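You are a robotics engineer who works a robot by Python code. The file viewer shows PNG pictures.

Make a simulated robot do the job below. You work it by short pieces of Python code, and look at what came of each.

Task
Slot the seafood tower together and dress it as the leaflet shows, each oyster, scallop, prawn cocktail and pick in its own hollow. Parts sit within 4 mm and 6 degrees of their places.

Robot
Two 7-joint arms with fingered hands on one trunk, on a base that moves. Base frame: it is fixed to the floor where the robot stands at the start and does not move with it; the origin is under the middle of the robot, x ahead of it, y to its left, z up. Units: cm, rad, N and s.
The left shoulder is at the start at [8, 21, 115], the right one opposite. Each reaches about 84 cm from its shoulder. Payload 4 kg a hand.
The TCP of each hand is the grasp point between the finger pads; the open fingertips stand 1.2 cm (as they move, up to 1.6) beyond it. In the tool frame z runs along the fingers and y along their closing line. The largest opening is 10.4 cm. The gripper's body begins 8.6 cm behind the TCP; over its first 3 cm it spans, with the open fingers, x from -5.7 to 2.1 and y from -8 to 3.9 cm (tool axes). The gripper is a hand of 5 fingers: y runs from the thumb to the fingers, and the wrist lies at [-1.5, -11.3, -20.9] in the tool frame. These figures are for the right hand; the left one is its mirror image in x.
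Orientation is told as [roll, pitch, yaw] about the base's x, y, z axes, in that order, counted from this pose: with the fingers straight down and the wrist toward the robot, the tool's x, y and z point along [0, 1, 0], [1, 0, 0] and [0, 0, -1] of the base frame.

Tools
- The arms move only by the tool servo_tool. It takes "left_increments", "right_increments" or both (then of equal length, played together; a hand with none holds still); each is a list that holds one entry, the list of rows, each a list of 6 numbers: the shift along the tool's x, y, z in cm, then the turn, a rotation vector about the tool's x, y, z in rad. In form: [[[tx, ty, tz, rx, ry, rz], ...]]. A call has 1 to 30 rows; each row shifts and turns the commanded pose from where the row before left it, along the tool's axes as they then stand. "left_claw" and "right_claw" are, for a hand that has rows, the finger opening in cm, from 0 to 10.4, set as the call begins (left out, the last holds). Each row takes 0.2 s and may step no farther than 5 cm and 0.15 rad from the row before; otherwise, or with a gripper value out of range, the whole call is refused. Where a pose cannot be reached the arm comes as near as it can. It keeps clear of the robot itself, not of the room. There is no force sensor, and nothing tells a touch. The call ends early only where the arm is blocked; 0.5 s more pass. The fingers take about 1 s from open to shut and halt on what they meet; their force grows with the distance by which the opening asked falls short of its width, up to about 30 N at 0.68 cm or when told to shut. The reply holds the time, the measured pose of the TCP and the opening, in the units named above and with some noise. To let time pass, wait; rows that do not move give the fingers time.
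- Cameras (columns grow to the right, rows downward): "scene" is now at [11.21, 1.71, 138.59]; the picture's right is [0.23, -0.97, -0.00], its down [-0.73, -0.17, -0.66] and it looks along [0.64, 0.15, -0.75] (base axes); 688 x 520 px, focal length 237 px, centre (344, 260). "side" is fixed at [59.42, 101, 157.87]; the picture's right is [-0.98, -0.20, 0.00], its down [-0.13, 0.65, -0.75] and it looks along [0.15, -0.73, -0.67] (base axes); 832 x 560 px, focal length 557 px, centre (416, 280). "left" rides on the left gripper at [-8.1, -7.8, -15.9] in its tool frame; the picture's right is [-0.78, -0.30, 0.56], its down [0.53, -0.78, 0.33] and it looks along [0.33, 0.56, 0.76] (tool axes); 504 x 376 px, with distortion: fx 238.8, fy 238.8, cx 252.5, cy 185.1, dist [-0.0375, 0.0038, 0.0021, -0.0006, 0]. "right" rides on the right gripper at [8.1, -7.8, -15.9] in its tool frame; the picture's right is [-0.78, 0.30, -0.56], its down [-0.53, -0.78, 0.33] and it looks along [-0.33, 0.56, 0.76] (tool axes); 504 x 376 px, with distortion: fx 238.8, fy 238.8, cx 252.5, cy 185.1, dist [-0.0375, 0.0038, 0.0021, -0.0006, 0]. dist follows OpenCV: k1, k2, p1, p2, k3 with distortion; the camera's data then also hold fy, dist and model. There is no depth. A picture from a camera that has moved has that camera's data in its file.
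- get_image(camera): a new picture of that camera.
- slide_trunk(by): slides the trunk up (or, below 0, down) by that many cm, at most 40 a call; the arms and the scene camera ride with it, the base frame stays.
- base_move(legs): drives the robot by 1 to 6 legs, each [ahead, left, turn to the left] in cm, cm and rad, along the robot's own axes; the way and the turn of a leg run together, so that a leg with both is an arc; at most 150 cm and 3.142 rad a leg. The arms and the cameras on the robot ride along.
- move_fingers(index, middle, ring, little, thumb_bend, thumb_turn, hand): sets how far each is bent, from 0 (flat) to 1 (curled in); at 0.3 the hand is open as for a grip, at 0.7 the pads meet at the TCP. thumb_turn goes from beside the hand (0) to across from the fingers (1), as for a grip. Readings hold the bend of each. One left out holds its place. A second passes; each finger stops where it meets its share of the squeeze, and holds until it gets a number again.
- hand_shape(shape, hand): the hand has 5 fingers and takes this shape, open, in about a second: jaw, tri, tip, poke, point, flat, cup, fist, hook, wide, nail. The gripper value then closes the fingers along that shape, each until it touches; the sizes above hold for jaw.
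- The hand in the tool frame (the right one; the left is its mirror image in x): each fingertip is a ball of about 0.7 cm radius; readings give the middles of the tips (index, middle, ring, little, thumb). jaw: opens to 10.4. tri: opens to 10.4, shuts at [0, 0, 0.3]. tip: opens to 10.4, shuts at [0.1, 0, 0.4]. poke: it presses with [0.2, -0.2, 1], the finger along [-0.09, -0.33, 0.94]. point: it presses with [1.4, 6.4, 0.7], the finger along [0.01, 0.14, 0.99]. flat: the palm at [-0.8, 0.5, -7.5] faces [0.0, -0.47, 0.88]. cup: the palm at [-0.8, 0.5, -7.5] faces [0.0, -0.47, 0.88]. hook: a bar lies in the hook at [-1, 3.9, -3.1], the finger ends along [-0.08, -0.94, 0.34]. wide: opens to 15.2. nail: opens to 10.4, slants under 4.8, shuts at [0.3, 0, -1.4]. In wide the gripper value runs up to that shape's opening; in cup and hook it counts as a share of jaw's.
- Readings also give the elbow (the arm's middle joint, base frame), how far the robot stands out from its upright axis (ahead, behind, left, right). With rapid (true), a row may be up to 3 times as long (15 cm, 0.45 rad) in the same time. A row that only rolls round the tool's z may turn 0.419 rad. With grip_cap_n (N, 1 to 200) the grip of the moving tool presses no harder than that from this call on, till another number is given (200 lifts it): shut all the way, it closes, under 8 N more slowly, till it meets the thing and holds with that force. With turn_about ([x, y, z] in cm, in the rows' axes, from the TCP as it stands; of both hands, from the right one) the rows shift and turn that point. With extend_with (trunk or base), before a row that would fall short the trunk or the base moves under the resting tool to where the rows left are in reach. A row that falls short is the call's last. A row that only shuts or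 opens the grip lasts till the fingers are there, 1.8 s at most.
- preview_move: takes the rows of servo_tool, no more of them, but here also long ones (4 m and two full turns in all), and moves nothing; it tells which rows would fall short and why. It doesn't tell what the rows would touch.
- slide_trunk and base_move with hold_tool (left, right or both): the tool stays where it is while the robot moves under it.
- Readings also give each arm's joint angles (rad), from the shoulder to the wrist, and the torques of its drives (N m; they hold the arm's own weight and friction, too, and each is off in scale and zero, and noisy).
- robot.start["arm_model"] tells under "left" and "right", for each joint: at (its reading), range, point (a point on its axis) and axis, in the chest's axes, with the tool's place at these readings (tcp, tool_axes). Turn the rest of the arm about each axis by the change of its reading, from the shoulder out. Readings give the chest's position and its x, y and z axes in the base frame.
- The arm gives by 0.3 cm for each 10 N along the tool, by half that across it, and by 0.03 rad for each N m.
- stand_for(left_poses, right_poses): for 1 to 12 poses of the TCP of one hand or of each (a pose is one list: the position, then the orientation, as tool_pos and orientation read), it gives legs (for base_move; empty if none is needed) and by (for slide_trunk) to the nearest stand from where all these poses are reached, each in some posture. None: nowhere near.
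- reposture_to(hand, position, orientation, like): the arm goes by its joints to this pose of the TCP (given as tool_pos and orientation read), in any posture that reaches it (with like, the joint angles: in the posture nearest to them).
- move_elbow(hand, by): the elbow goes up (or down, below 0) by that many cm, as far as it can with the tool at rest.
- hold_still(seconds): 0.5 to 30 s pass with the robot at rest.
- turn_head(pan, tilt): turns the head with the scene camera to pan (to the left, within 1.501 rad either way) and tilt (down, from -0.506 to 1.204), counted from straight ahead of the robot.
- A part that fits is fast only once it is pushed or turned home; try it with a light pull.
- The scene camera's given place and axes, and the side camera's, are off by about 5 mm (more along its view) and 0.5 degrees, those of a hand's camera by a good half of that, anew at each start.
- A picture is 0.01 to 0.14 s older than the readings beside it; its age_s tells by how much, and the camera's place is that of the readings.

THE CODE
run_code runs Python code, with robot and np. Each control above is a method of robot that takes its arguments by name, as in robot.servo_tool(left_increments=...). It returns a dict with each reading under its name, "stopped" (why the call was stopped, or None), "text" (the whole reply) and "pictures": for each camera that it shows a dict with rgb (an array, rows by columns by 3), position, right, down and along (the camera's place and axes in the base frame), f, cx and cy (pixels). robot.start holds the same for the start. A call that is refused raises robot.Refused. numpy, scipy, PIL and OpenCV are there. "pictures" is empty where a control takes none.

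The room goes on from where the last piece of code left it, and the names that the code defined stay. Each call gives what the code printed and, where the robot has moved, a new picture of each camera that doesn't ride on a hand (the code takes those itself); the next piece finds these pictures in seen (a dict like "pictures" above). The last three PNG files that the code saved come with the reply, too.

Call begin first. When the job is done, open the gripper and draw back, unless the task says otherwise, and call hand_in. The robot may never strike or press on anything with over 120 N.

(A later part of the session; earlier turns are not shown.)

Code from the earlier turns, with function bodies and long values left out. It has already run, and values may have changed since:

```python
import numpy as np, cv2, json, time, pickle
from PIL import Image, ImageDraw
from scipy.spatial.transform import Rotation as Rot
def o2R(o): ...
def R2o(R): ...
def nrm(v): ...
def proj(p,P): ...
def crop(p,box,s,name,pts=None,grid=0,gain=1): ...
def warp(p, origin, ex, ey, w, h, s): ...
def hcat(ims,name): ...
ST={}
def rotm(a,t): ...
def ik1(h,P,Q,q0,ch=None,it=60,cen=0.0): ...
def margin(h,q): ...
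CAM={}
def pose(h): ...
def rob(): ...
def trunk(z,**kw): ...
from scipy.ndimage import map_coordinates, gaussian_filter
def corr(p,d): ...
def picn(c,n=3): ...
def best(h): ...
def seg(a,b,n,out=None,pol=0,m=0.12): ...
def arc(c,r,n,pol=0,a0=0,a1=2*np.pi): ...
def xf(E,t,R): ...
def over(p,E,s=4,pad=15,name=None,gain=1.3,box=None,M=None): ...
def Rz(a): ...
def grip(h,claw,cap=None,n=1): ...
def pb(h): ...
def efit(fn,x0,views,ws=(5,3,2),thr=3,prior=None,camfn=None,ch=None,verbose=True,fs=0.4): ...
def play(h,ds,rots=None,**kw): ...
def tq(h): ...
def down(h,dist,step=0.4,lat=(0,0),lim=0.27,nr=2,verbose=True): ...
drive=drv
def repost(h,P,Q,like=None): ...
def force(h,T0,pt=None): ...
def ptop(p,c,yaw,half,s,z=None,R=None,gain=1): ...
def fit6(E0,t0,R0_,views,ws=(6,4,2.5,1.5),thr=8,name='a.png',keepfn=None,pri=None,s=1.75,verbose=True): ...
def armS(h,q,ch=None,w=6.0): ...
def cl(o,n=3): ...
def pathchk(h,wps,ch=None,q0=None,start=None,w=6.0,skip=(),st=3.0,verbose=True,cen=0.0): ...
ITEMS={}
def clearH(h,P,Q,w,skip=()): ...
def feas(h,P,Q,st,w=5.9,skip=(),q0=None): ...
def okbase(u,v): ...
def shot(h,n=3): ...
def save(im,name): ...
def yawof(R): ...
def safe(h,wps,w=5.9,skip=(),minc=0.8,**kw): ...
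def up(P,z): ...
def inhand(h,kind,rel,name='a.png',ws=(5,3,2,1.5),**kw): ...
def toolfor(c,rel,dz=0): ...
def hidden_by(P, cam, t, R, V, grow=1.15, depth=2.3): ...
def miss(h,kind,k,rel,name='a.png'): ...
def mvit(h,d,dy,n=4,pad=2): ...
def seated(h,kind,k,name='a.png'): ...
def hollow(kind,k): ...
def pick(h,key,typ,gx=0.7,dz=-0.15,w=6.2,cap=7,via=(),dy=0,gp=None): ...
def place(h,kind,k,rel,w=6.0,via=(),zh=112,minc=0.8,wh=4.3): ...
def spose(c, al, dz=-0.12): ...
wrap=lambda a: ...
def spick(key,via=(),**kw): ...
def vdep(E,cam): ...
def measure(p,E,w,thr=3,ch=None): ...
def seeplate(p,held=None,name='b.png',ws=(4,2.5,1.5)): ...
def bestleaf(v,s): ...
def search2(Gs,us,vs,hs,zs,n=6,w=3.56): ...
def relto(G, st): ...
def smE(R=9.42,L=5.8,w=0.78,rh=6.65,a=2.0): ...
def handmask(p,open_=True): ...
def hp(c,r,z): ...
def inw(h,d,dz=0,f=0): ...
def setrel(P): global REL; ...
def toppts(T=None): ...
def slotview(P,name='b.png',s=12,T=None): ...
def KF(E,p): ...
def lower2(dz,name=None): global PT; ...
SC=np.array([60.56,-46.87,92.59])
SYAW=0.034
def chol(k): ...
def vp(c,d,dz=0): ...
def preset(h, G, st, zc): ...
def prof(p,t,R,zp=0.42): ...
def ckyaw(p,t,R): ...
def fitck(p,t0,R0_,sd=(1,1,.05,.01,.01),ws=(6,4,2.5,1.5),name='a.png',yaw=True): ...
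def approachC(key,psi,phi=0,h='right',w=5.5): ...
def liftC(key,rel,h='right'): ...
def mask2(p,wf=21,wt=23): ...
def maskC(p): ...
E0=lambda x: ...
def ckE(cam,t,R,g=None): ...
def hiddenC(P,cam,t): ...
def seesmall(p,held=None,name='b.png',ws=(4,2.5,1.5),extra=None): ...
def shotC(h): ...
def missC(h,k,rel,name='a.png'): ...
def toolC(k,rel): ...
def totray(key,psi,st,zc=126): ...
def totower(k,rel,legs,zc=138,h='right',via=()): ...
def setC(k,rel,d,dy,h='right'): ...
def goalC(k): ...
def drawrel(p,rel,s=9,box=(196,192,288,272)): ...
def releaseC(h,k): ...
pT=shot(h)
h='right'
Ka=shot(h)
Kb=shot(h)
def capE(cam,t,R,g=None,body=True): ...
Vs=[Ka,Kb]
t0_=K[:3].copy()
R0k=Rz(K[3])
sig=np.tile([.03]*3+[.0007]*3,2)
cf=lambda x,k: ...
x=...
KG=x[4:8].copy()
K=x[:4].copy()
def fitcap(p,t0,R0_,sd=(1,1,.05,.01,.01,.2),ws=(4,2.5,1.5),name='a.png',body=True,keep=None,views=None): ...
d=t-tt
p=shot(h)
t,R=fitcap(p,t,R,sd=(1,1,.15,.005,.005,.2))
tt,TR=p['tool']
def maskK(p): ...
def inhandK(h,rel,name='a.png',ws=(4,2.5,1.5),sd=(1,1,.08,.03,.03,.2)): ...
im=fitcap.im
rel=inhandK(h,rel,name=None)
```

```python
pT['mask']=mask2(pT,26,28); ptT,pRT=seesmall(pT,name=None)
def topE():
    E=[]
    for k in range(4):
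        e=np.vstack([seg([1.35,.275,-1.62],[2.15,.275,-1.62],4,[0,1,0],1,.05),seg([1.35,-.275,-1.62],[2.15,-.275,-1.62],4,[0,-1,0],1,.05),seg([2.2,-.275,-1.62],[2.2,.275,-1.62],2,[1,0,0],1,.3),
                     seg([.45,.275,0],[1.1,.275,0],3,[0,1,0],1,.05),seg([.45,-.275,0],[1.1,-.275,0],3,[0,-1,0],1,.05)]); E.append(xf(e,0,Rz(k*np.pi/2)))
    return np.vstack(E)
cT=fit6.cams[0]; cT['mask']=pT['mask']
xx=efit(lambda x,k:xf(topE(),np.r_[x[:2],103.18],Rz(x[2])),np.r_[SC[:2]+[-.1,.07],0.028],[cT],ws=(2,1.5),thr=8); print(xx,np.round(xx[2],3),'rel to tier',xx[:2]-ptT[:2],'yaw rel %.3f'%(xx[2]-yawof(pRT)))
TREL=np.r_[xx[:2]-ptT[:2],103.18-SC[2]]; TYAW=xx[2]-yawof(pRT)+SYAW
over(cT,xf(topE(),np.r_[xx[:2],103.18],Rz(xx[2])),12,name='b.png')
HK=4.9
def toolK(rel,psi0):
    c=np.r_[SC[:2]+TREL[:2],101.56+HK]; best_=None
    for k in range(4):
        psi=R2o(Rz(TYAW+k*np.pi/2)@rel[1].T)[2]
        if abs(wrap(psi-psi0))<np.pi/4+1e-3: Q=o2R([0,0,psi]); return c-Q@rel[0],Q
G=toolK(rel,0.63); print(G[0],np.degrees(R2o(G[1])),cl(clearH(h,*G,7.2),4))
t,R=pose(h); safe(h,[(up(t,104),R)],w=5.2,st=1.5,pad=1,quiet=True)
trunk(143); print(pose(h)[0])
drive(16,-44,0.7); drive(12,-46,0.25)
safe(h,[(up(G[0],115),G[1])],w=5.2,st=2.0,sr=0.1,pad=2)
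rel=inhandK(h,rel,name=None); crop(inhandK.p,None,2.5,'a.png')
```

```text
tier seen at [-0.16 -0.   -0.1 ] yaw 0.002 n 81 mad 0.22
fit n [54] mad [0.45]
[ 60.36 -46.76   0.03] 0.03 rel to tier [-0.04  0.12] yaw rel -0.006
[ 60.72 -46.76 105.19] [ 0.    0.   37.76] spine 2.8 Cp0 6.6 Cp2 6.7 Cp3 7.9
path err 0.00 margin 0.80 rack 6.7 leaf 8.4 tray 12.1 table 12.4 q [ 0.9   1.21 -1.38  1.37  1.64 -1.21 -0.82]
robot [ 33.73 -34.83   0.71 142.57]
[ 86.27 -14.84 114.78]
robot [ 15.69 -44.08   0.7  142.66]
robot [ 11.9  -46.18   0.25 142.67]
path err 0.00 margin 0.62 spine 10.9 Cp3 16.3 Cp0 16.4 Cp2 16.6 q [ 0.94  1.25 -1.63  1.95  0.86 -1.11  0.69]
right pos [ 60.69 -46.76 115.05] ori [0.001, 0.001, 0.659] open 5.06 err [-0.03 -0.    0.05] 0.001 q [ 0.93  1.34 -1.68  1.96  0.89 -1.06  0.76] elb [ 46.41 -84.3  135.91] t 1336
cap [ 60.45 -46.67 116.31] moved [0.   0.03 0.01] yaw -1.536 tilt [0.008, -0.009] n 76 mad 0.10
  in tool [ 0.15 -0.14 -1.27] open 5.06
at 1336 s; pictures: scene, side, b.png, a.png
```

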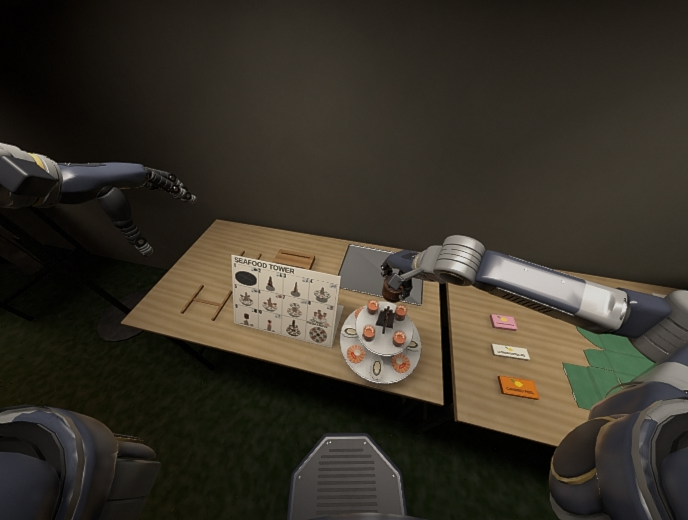

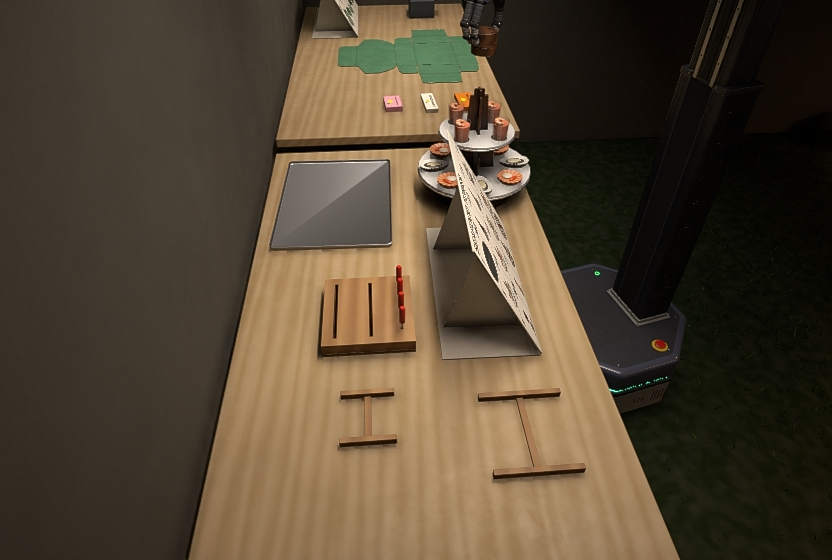

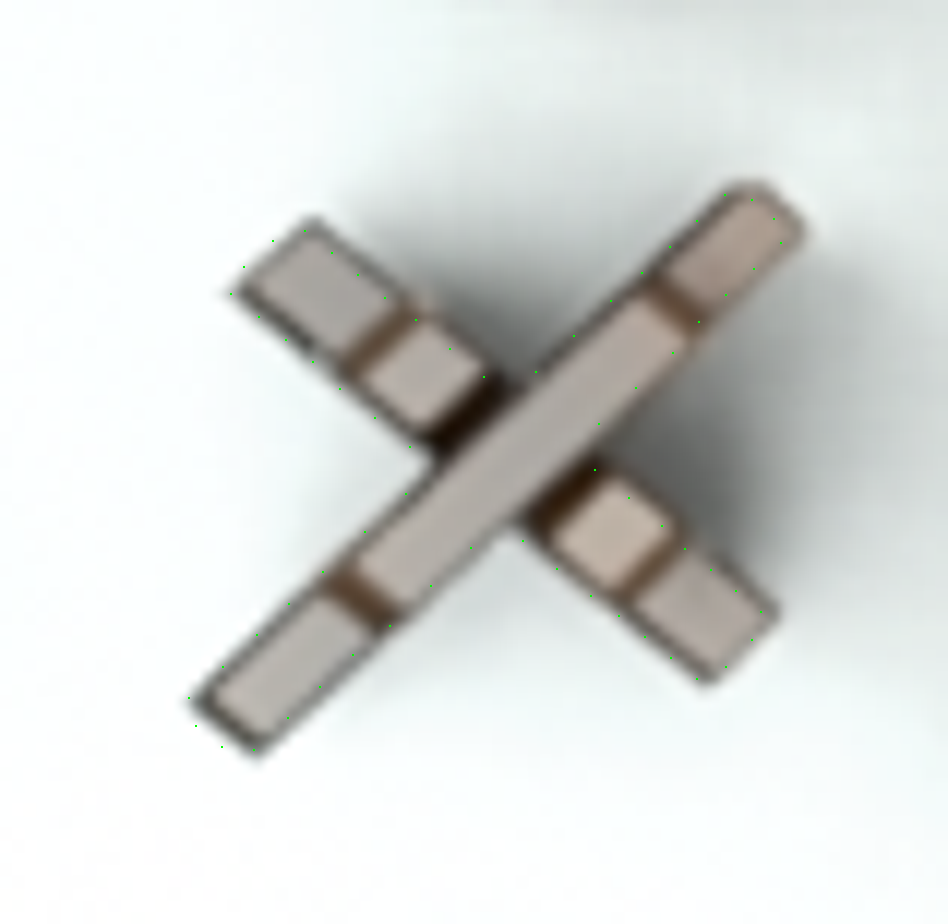

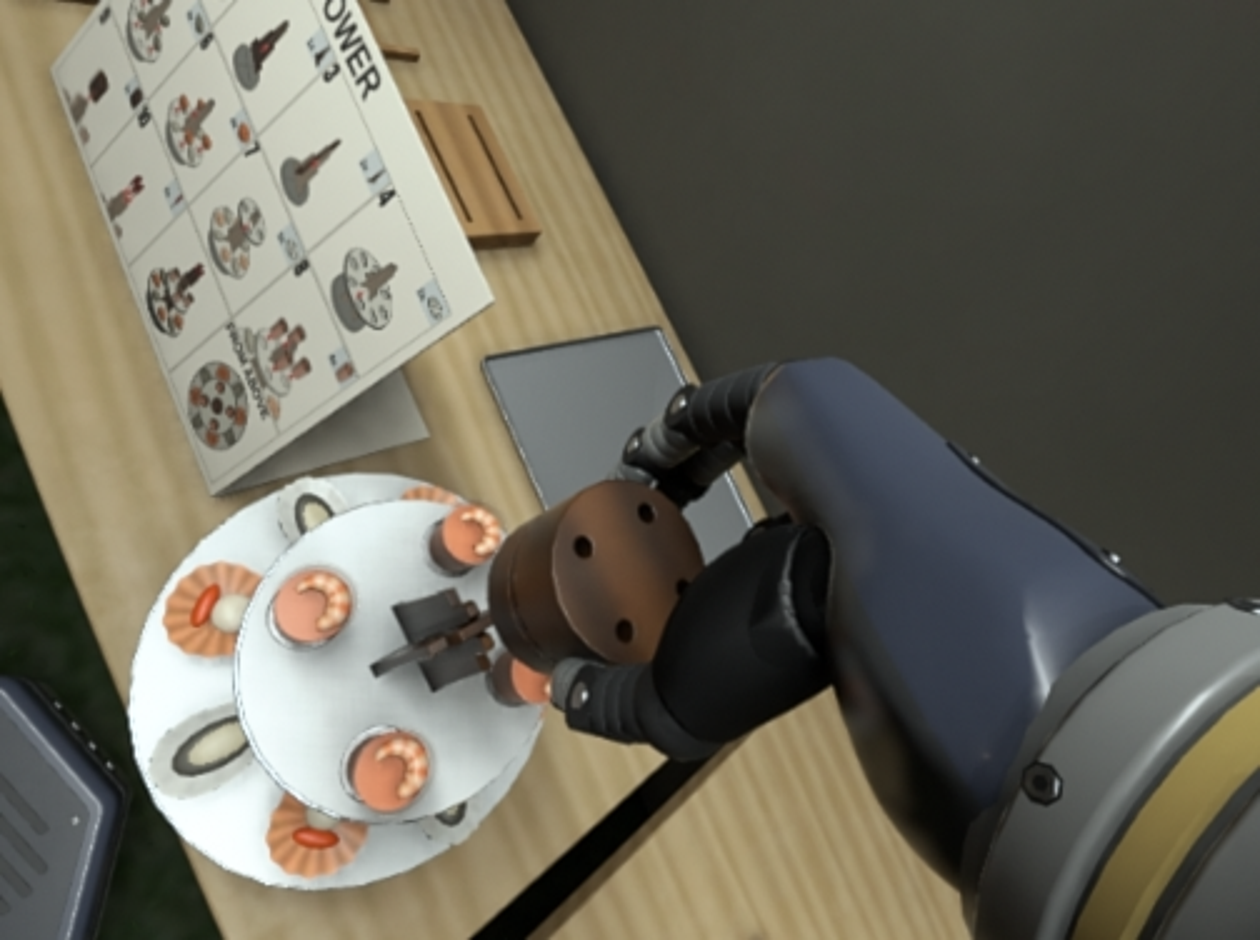

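```python
TREL=np.array([0.02,0.07,103.18-SC[2]])
def lookat(h,cp,tg,roll,px):
    # camera at cp, the target at pixel px
    a=nrm(np.array(tg)-cp); r=nrm(np.cross(a,[0,0,1.])); C=np.array([r,np.cross(a,r),a]).T@rotm([0,0,1],roll)
    n=nrm([(px[0]-252.5)/238.8,(px[1]-185.1)/238.8,1]); ax=np.cross(n,[0,0,1.]); C=C@rotm(nrm(ax),np.arcsin(np.linalg.norm(ax)))
    R=C@CAM[h][1].T; return np.array(cp,float)-R@CAM[h][0],R
tg=np.array([60.55,-46.8,104.5]); st=tuple(rob()); out=[]
AR=np.vstack(armS('right',ik1('right',G[0]+[0,0,1.5],G[1],np.array(ST['right_joint angles']))[0],w=5.2))
grip('left',1.0,None,1)
for az in(100,120,135):
  for dist in(24,28):
    for el in(-0.15,0.1):
      for roll in(-1.6,-0.8,0,0.8,1.6):
        cp=tg+dist*np.array([np.cos(np.radians(az))*np.cos(el),np.sin(np.radians(az))*np.cos(el),np.sin(el)])
        P,Q=lookat('left',cp,tg,roll,(370,130)); c=clearH('left',P,Q,1.0)
        if min(c.values())<5: continue
        r=feas('left',P,Q,st,w=1.0)
        if r is None: continue
        AL_=np.vstack(armS('left',r[3],w=1.0)); gap=(np.linalg.norm(AL_[:,None,:3]-AR[None,:,:3],axis=2)-AL_[:,None,3]-AR[None,:,3]).min()
        out.append((min(r[1],0.5)*10+min(gap,8)*0.5+min(min(c.values()),8)*0.5,az,dist,el,roll,r[1],gap,cl(c,2),cl(r[2],1),r[3],P,Q))
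out.sort(key=lambda o:-o[0])
for o_ in out[:10]: print(o_[1:5],'m %.2f gap %.1f'%o_[5:7],o_[7],'|',o_[8],o_[9],o_[10])
print(np.array(ST['left_joint angles']))
```

```text
left open 0.93 tips [[-0.6, 1.23, 0.29], [1.09, 1.16, 0.41], [2.74, 1.24, 0.11], [4.33, 1.5, -1.14], [-0.1, -1.26, 0.36]] bend [0.67, 0.66, 0.66, 0.66, 0.66, 1.0]
(135, 28, -0.15, 0.8) m 0.88 gap 11.0 leaf 8.2 Cp1 10.6 | leaf 19.2 [ 0.99  0.22 -1.29  1.   -0.6   1.04  0.56] [ 59.87 -30.87 103.27]
(135, 28, 0.1, 0.8) m 0.58 gap 10.2 leaf 9.5 Cp0 12.3 | leaf 23.6 [ 1.29  0.42 -1.77  1.38 -0.68  0.59  0.83] [ 59.92 -30.91 106.22]
(120, 28, 0.1, 1.6) m 0.94 gap 7.1 leaf 13.8 spine 14.0 | leaf 21.3 [ 0.93  0.51 -1.38  1.35 -0.9   0.94  0.38] [ 61.26 -33.78 113.75]
(135, 28, 0.1, 0) m 0.60 gap 12.4 leaf 6.5 small 6.6 | leaf 21.7 [ 1.16  0.53 -1.96  1.17 -0.1   0.53  1.13] [ 57.32 -32.39  98.36]
(135, 28, -0.15, 1.6) m 0.43 gap 10.1 spine 13.6 Cp1 14.1 | Cp1 24.4 [ 1.19  0.65 -2.14  1.36  0.23  0.89 -0.65] [ 56.48 -32.66 110.76]
(120, 28, 0.1, 0.8) m 0.91 gap 9.1 leaf 6.4 Cp0 11.3 | leaf 16.1 [ 0.76  0.77 -1.66  1.02 -0.21  0.83  0.71] [ 64.05 -31.29 106.22]
(135, 24, 0.1, 0.8) m 0.86 gap 6.8 leaf 7.4 Cp0 9.4 | leaf 20.9 [ 1.01  0.35 -1.51  1.29 -0.76  0.56  0.85] [ 62.73 -33.73 105.82]
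(135, 24, -0.15, 0.8) m 0.92 gap 7.6 leaf 6.4 Cp0 8.0 | leaf 17.1 [ 0.72  0.29 -1.21  0.95 -0.4   0.95  0.46] [ 62.67 -33.67 103.87]
(100, 28, 0.1, 1.6) m 0.67 gap 6.0 leaf 11.8 spine 14.0 | leaf 12.2 [ 0.44  0.92 -1.36  0.75 -0.44  1.34  0.19] [ 65.67 -34.8  113.75]
(135, 28, 0.1, 1.6) m 0.30 gap 8.0 spine 14.0 leaf 16.1 | Cp1 26.8 [ 0.91  1.1  -2.26  1.65 -2.1  -0.64  2.04] [ 57.86 -34.04 113.75]
[ 1.51  1.57 -0.92  1.88  1.76 -1.33  0.16]
at 1339 s; pictures: scene, side
```

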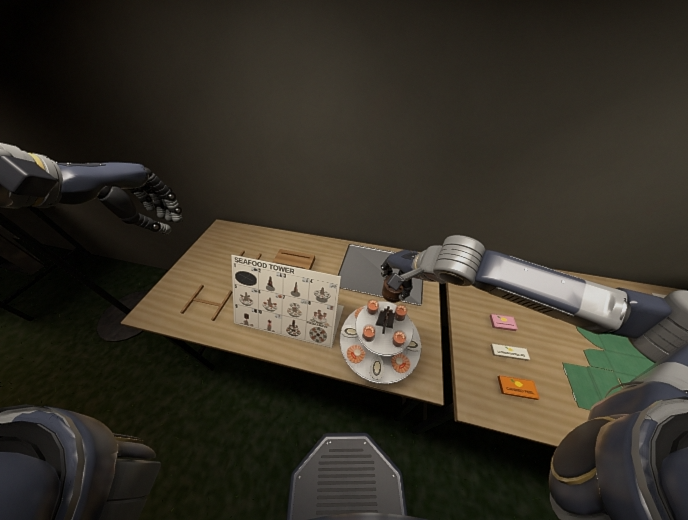

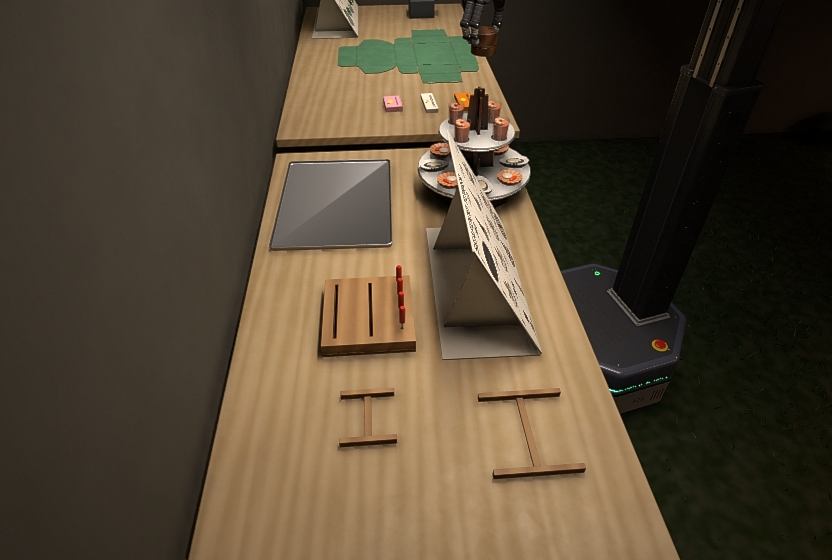

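```python
PL,QL=out[0][10],out[0][11]; qL=out[0][9]
P1=PL+[-14,16,18]; q1,e=ik1('left',P1,QL,qL,cen=0.2); print(q1,e,margin('left',q1),pose('left')[0])
e,m,c,q=pathchk('left',[(PL+[-4,4,6],QL),(PL,QL)],q0=q1,start=(P1,QL),w=1.0,cen=0.1)
repost('left',P1,QL,like=q1)
safe('left',[(PL+[-4,4,6],QL),(PL,QL)],w=1.0,st=1.5,pad=2,minc=4)
pL=picn('left',3); crop(pL,None,2.5,'a.png',gain=1.3); q=proj(pL,inhandK.w[0]-[0,0,4])[0]; crop(pL,(q[0]-45,q[1]-45,q[0]+45,q[1]+45),9,'b.png',gain=2.2,grid=10); pb('right')
```

```text
[ 1.68  1.27 -2.26  1.71  0.39  1.05  0.4 ] 5.012802967752526e-14 0.1875813476255641 [ 46.18  -5.48 139.91]
path err 0.00 margin 0.23 leaf 8.2 Cp1 10.6 Cp0 10.7 small 11.0 q [ 1.01  0.49 -1.79  1.    0.05  0.97  0.26]
left pos [ 45.88 -14.83 121.37] ori [0.455, -1.167, -1.023] open 0.93 err [0.   0.04 0.1 ] 0.004 q [ 1.7   1.26 -2.26  1.71  0.38  1.06  0.41] elb [  2.23   2.36 134.8 ] t 1342
path err 0.00 margin 0.23 leaf 8.2 Cp1 10.6 Cp0 10.7 small 11.0 q [ 1.    0.49 -1.79  0.99  0.05  0.97  0.27]
left pos [ 60.05 -30.87 103.2 ] ori [0.453, -1.163, -1.022] open 0.93 err [ 0.18  0.   -0.07] 0.004 q [ 0.96  0.58 -1.94  1.    0.3   0.99  0.14] elb [ 18.17  -7.51 117.66] t 1348
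right best [ 60.76 -46.88 115.  ] [0.0015, 0.0015, 0.6584]
at 1348 s; pictures: scene, side, a.png, b.png
```

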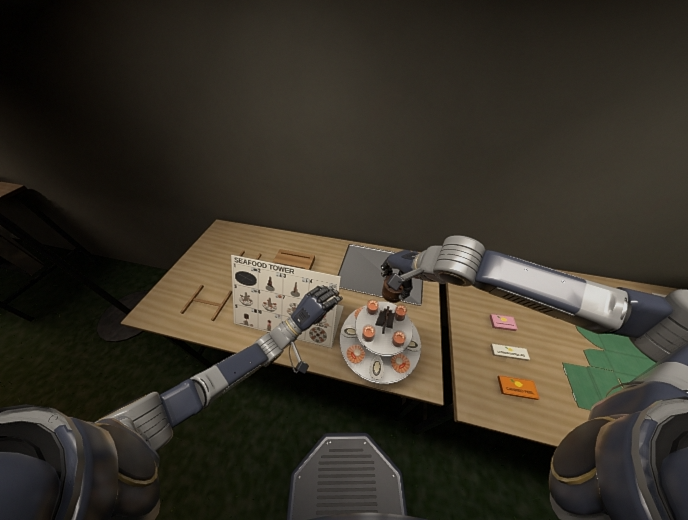

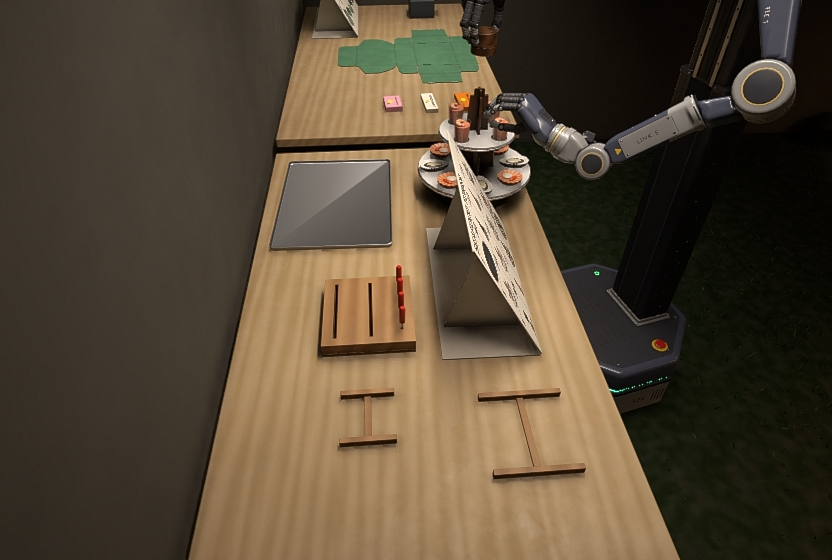

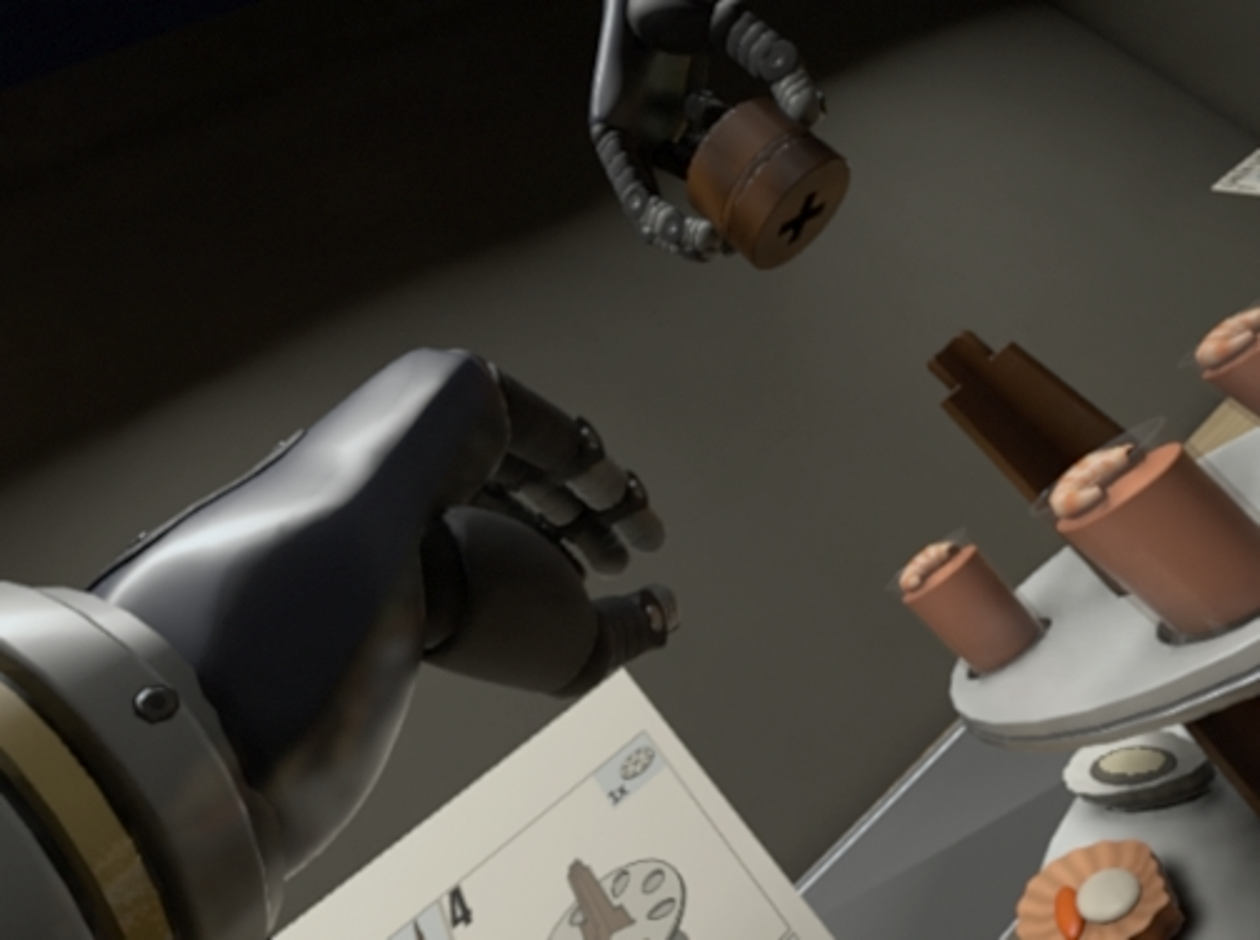

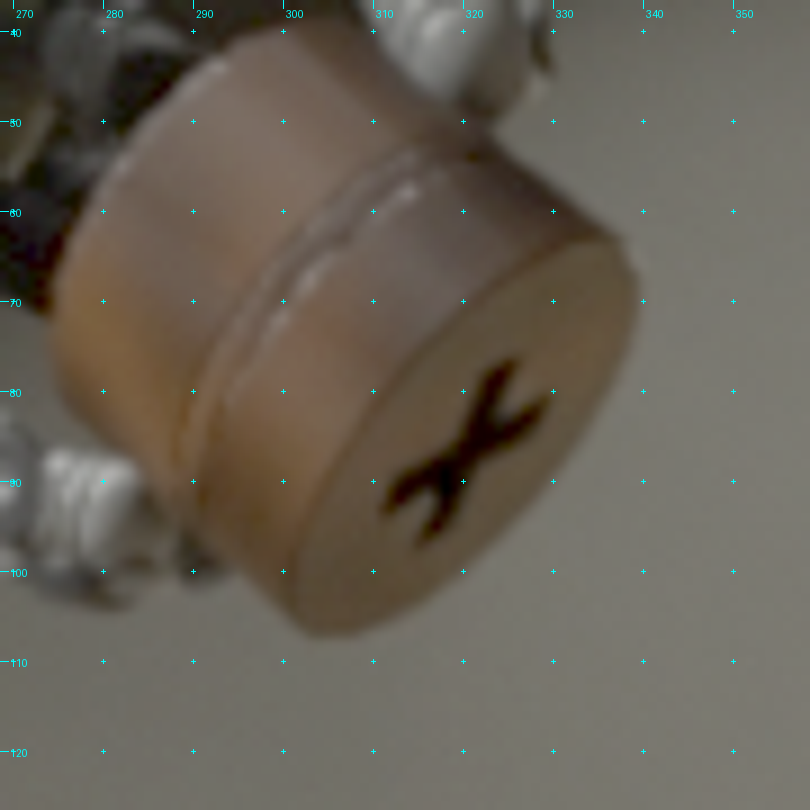

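```python
rel=inhandK('right',rel,name=None); t,R=inhandK.w
imU=ptop(pL,t-[0,0,HK],TYAW,3.6,100,gain=2.2)
def sideview(p,zr=(99,111),s=70,half=5,c=None,gain=2.0):
    c=SC+TREL if c is None else c; d=nrm(np.r_[c[:2]-np.array(p['position'])[:2],0]); ex=np.cross(d,[0,0,1.])
    a=warp(p,np.r_[c[:2],zr[1]]-ex*half,ex,[0,0,-1],2*half,zr[1]-zr[0],s); a=(255*(a/255.)**(1/gain)).astype(np.uint8); im=Image.fromarray(a); dr=ImageDraw.Draw(im)
    for z in range(int(np.ceil(zr[0])),int(zr[1])+1):
        dr.text((2,(zr[1]-z)*s-5),str(z),fill=(0,255,255))
        for x in range(-int(half),int(half)+1): X=(half+x)*s; Y=(zr[1]-z)*s; dr.line([X-2,Y,X+2,Y],fill=(0,255,255)); dr.line([X,Y-2,X,Y+2],fill=(0,255,255))
    sideview.ex=ex; return im
def missK(rel,name='b.png'):
    rel=inhandK('right',rel,name=None,ws=(3,2,1.5)); t,R=inhandK.w; p=dict(inhandK.p); p['mask']=mask2(p,26,28)
    def ex(E,p):
        o=np.zeros(len(E),bool); cam=np.array(p['position'])
        for dz in(0,-1.2,-2.4,-3.6,-HK):
            s=(t[2]+dz-cam[2])/(E[:,2]-cam[2]); Q=cam+s[:,None]*(E[:,:3]-cam); o|=np.hypot(Q[:,0]-t[0],Q[:,1]-t[1])<3.2
        return ~o
    pt,pR=seesmall(p,None,name=name,extra=ex); T=pt+TREL; b=t-R[:,2]*HK; d=np.r_[T[:2],T[2]-1.62]-b; dy=wrap(4*(yawof(pR)-SYAW+TYAW-yawof(R)))/4
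    print('  bottom to go',d,'dyaw %.3f'%dy,'tilt',R[:2,2]); return rel,d,dy
safe('right',[(G[0]+[0,0,4.0],G[1])],w=5.2,st=1.0,pad=2,quiet=True)
rel,d,dy=missK(rel,name=None); mvit('right',d+[0,0,2.5],dy*(abs(dy)>0.01)); rel,d,dy=missK(rel)
pL=picn('left',3); hcat([imU,sideview(pL)],'a.png'); print(sideview.ex)
```

```text
cap [ 60.56 -46.84 116.27] moved [-0.  0.  0.] yaw -1.538 tilt [0.008, -0.008] n 77 mad 0.10
  in tool [ 0.15 -0.14 -1.27] open 5.06
path err 0.00 margin 0.64 spine 5.3 Cp0 10.6 Cp2 10.8 Cp3 11.3 q [ 0.95  1.18 -1.79  1.89  0.72 -0.98  0.73]
cap [ 60.68 -46.55 110.38] moved [-0.01  0.    0.01] yaw -1.538 tilt [0.01, -0.007] n 72 mad 0.14
  in tool [ 0.16 -0.14 -1.29] open 5.06
tier seen at [-0.24 -0.03  0.06] yaw -0.002 n 103 mad 0.36
  bottom to go [-0.29 -0.32 -3.86] dyaw -0.007 tilt [ 0.01 -0.01]
cap [ 60.17 -46.85 109.13] moved [ 0.   -0.   -0.01] yaw -1.537 tilt [0.011, -0.012] n 73 mad 0.11
  in tool [ 0.16 -0.14 -1.28] open 5.06
tier seen at [-0.4  -0.06  0.05] yaw -0.011 n 99 mad 0.36
  bottom to go [ 0.06 -0.07 -2.62] dyaw -0.016 tilt [ 0.01 -0.01]
[-0.7  -0.71  0.  ]
at 1351 s; pictures: scene, side, b.png, a.png
```

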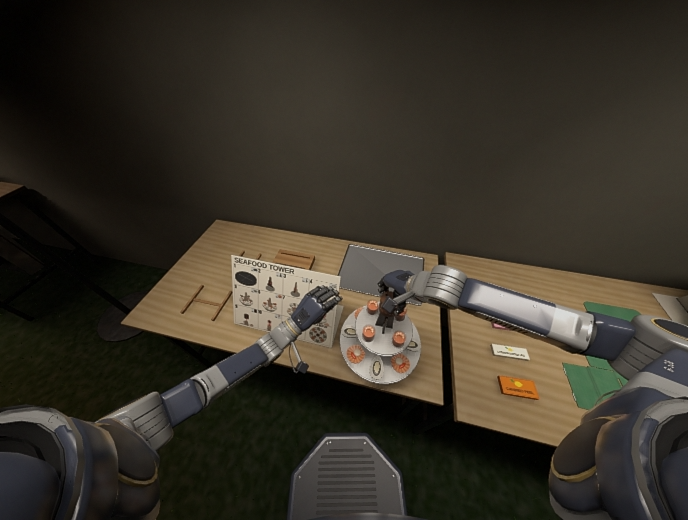

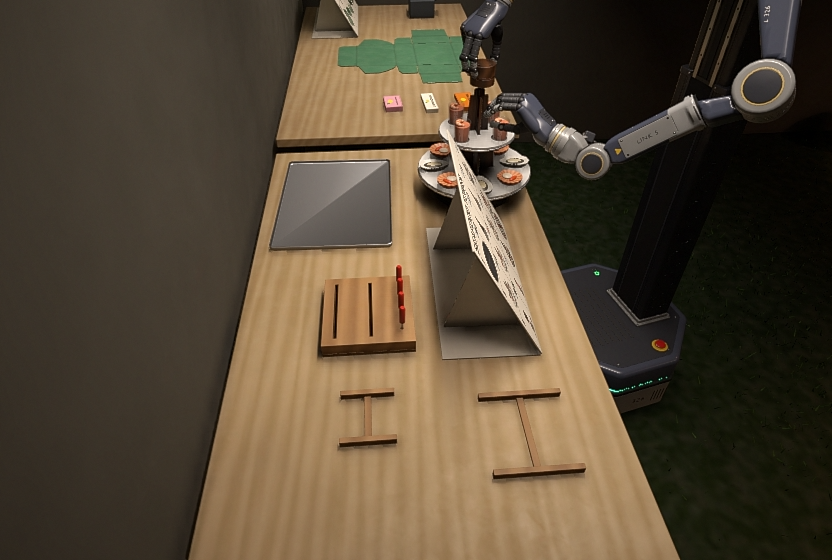

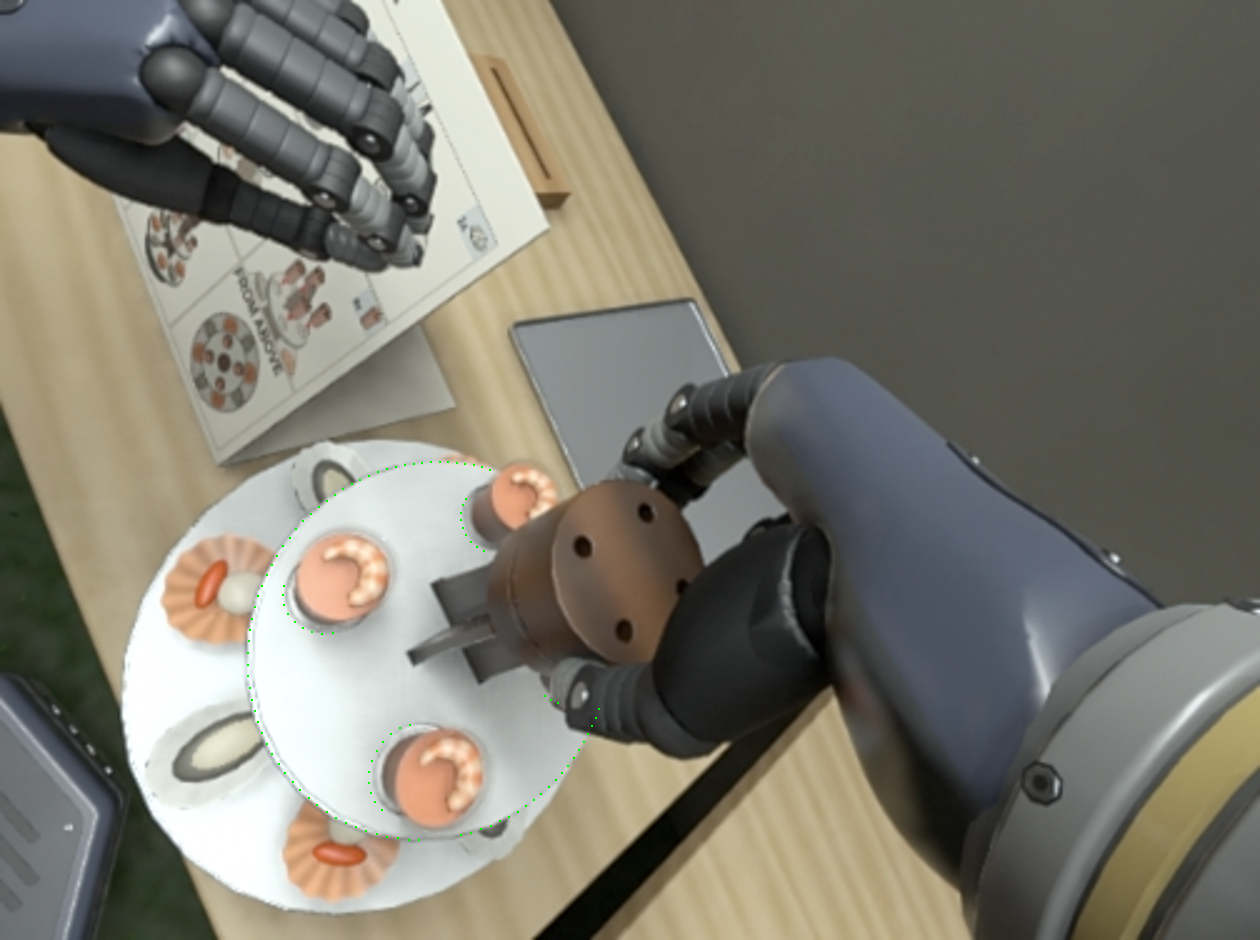

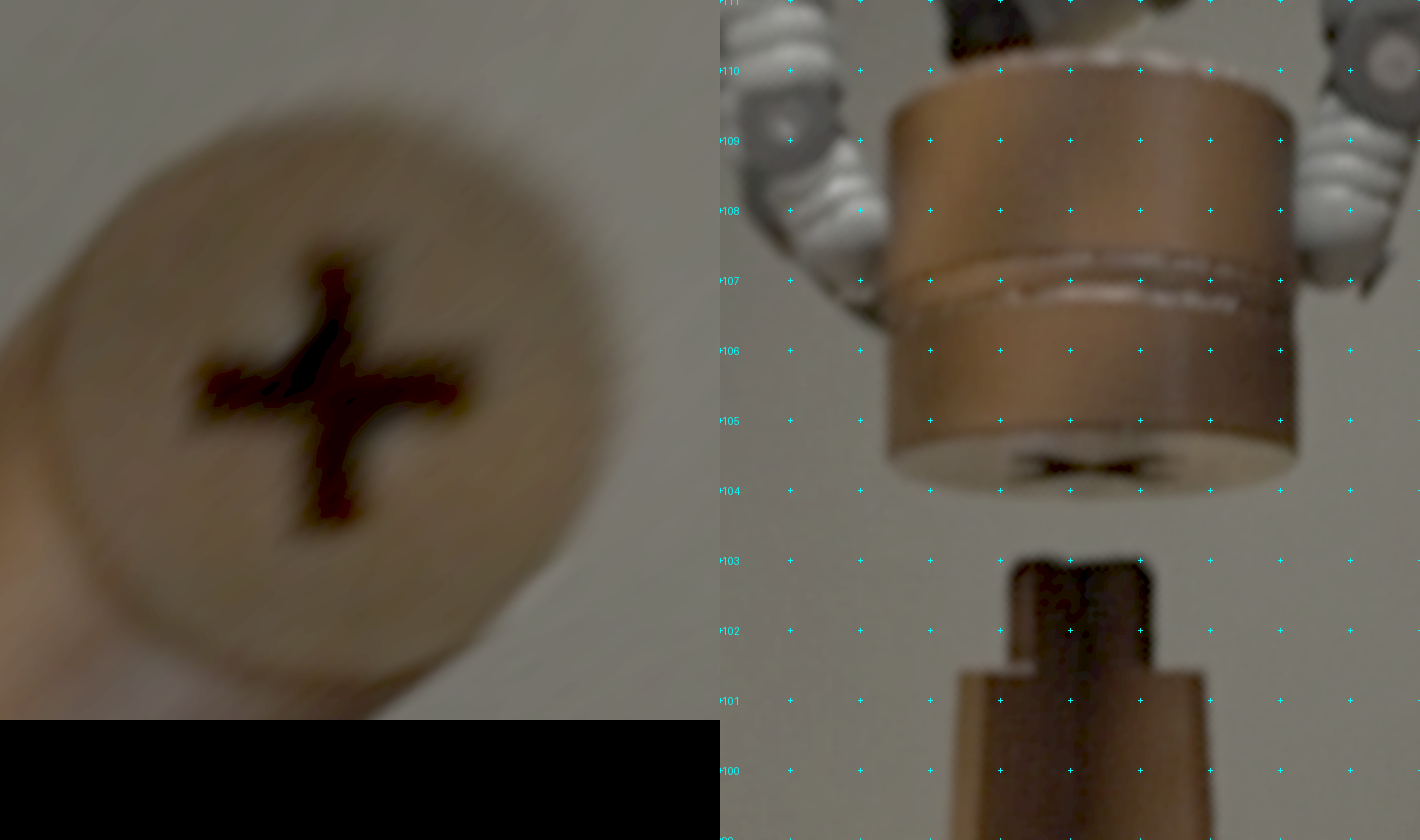

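```python
def sidemeas(p,zc,zt=(101.8,102.6),half=5,s=50):
    c=SC+TREL; d=nrm(np.r_[c[:2]-np.array(p['position'])[:2],0]); ex=np.cross(d,[0,0,1.]); o=[]
    for (z0,z1),w in((zc,2.9),(zt,1.03)):
        a=warp(p,np.r_[c[:2],z1]-ex*half,ex,[0,0,-1],2*half,z1-z0,s).astype(float).mean(0); g=gaussian_filter(a[:,2],2); dg=np.gradient(g); xs=(np.arange(len(g))+.5)/s-half; e=[]
        for sg in(-1,1):
            m=np.abs(xs-sg*w-0.2)<0.55; v=np.where(m,sg*dg,0); v=np.clip(v-0.5*v.max(),0,None); e.append((v*xs).sum()/v.sum())
        o.append(e)
    o=np.array(o); off=o[1].mean()-o[0].mean(); print('  side: cap',o[0],'tab',o[1],'to go along',ex[:2],'%.3f'%off); return off,ex
off,ex=sidemeas(pL,(104.9,105.8))
mvit('right',[0.33,-0.10,-0.95],-0.012,n=4)
rel,d,dy=missK(rel); pL=picn('left',3); off,ex=sidemeas(pL,(103.9,104.8)); sideview(pL,zr=(99,110),s=80).save('a.png')
```

```text
side: cap [-2.62  3.27] tab [-0.9   1.22] to go along [-0.7  -0.71] -0.163
cap [ 60.63 -46.9  108.05] moved [ 0.01  0.   -0.02] yaw -1.543 tilt [0.011, -0.015] n 71 mad 0.11
  in tool [ 0.16 -0.13 -1.26] open 5.06
tier seen at [-0.35 -0.    0.05] yaw -0.009 n 99 mad 0.36
  bottom to go [-0.34  0.03 -1.54] dyaw -0.008 tilt [ 0.01 -0.02]
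  side: cap [-2.78  3.04] tab [-0.9   1.22] to go along [-0.7  -0.71] 0.032
at 1353 s; pictures: scene, side, b.png, a.png
```

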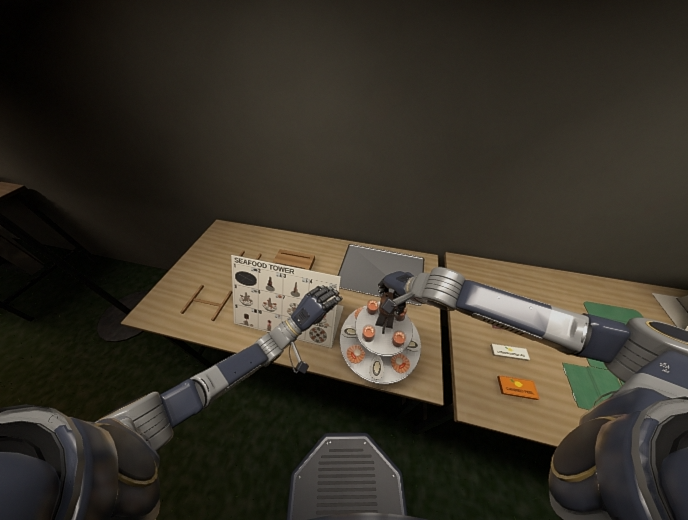

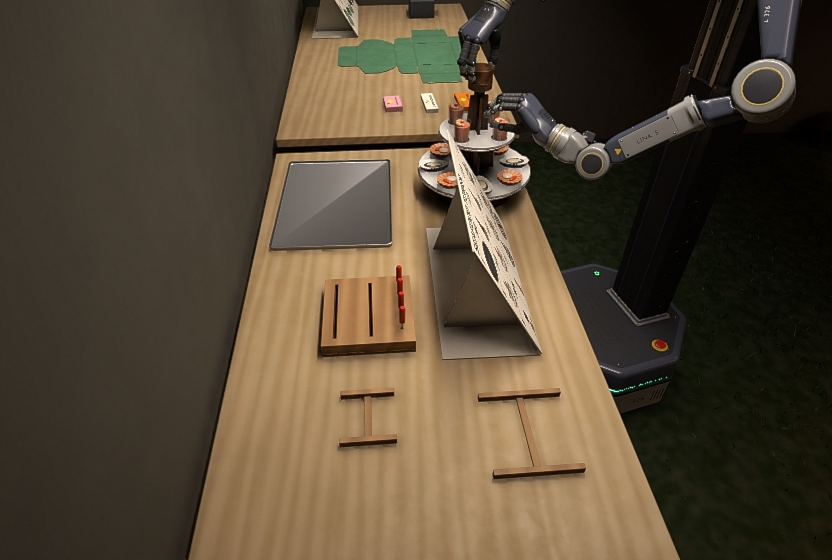

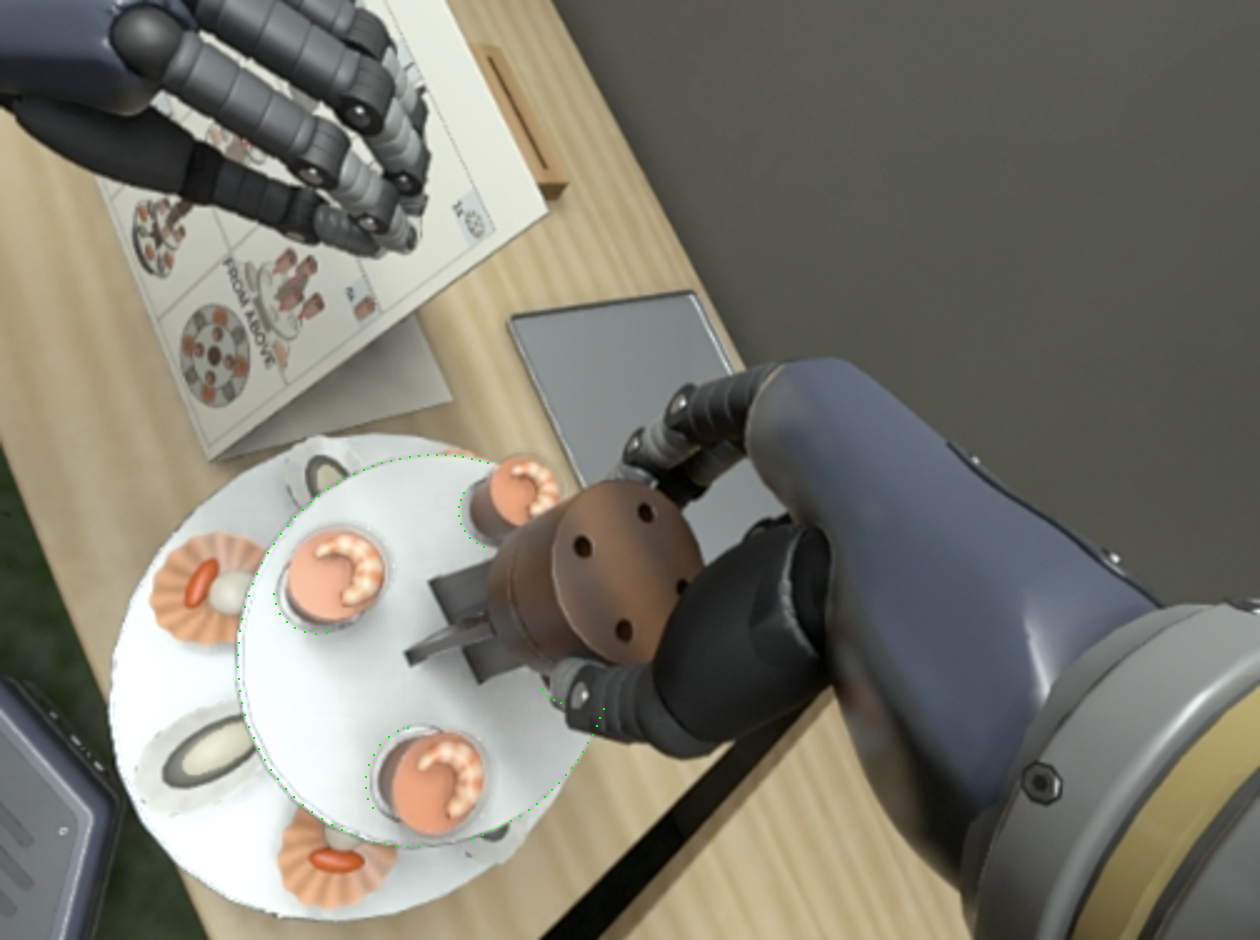

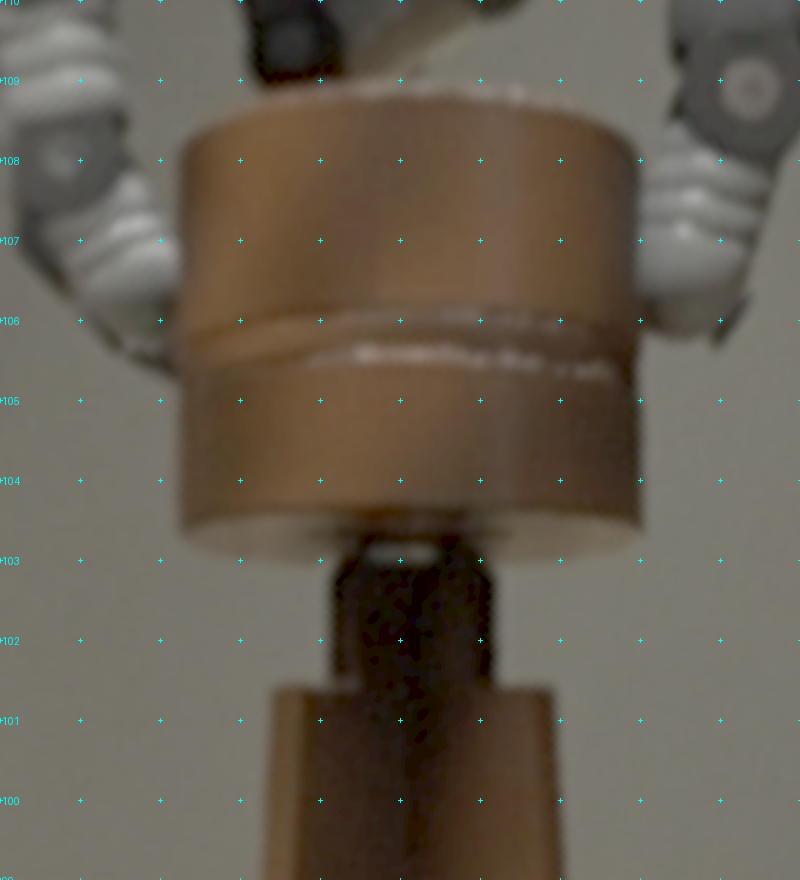

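```python
h='right'; T_=tq(h); z0=best(h)[0][2]
for i in range(4):
    play(h,[[-0.01 if i==0 else 0,0,-0.11]]*2+[[0,0,0]]*2); F=force(h,T_); z=best(h)[0][2]; print('dz %.2f'%(z-z0),F)
    if F[2]<-4.5: break
rel2=inhandK(h,rel,name=None); pL=picn('left',3); sideview(pL,zr=(99,110),s=80).save('a.png'); off,ex=sidemeas(pL,(103.0,103.9),zt=(101.6,102.0))
```

```text
dz -0.23 [ 0.16 -1.3   2.19]
dz -0.38 [-0.16 -0.55  0.91]
dz -0.64 [ 0.28 -0.68  0.37]
dz -0.82 [ 0.67 -0.26  1.39]
cap [ 60.66 -46.93 107.26] moved [-0.01 -0.02  0.03] yaw -1.548 tilt [0.023, -0.024] n 72 mad 0.14
  in tool [ 0.15 -0.15 -1.3 ] open 5.05
  side: cap [-2.78  3.04] tab [-0.9   1.22] to go along [-0.7  -0.71] 0.032
at 1356 s; pictures: scene, side, a.png
```

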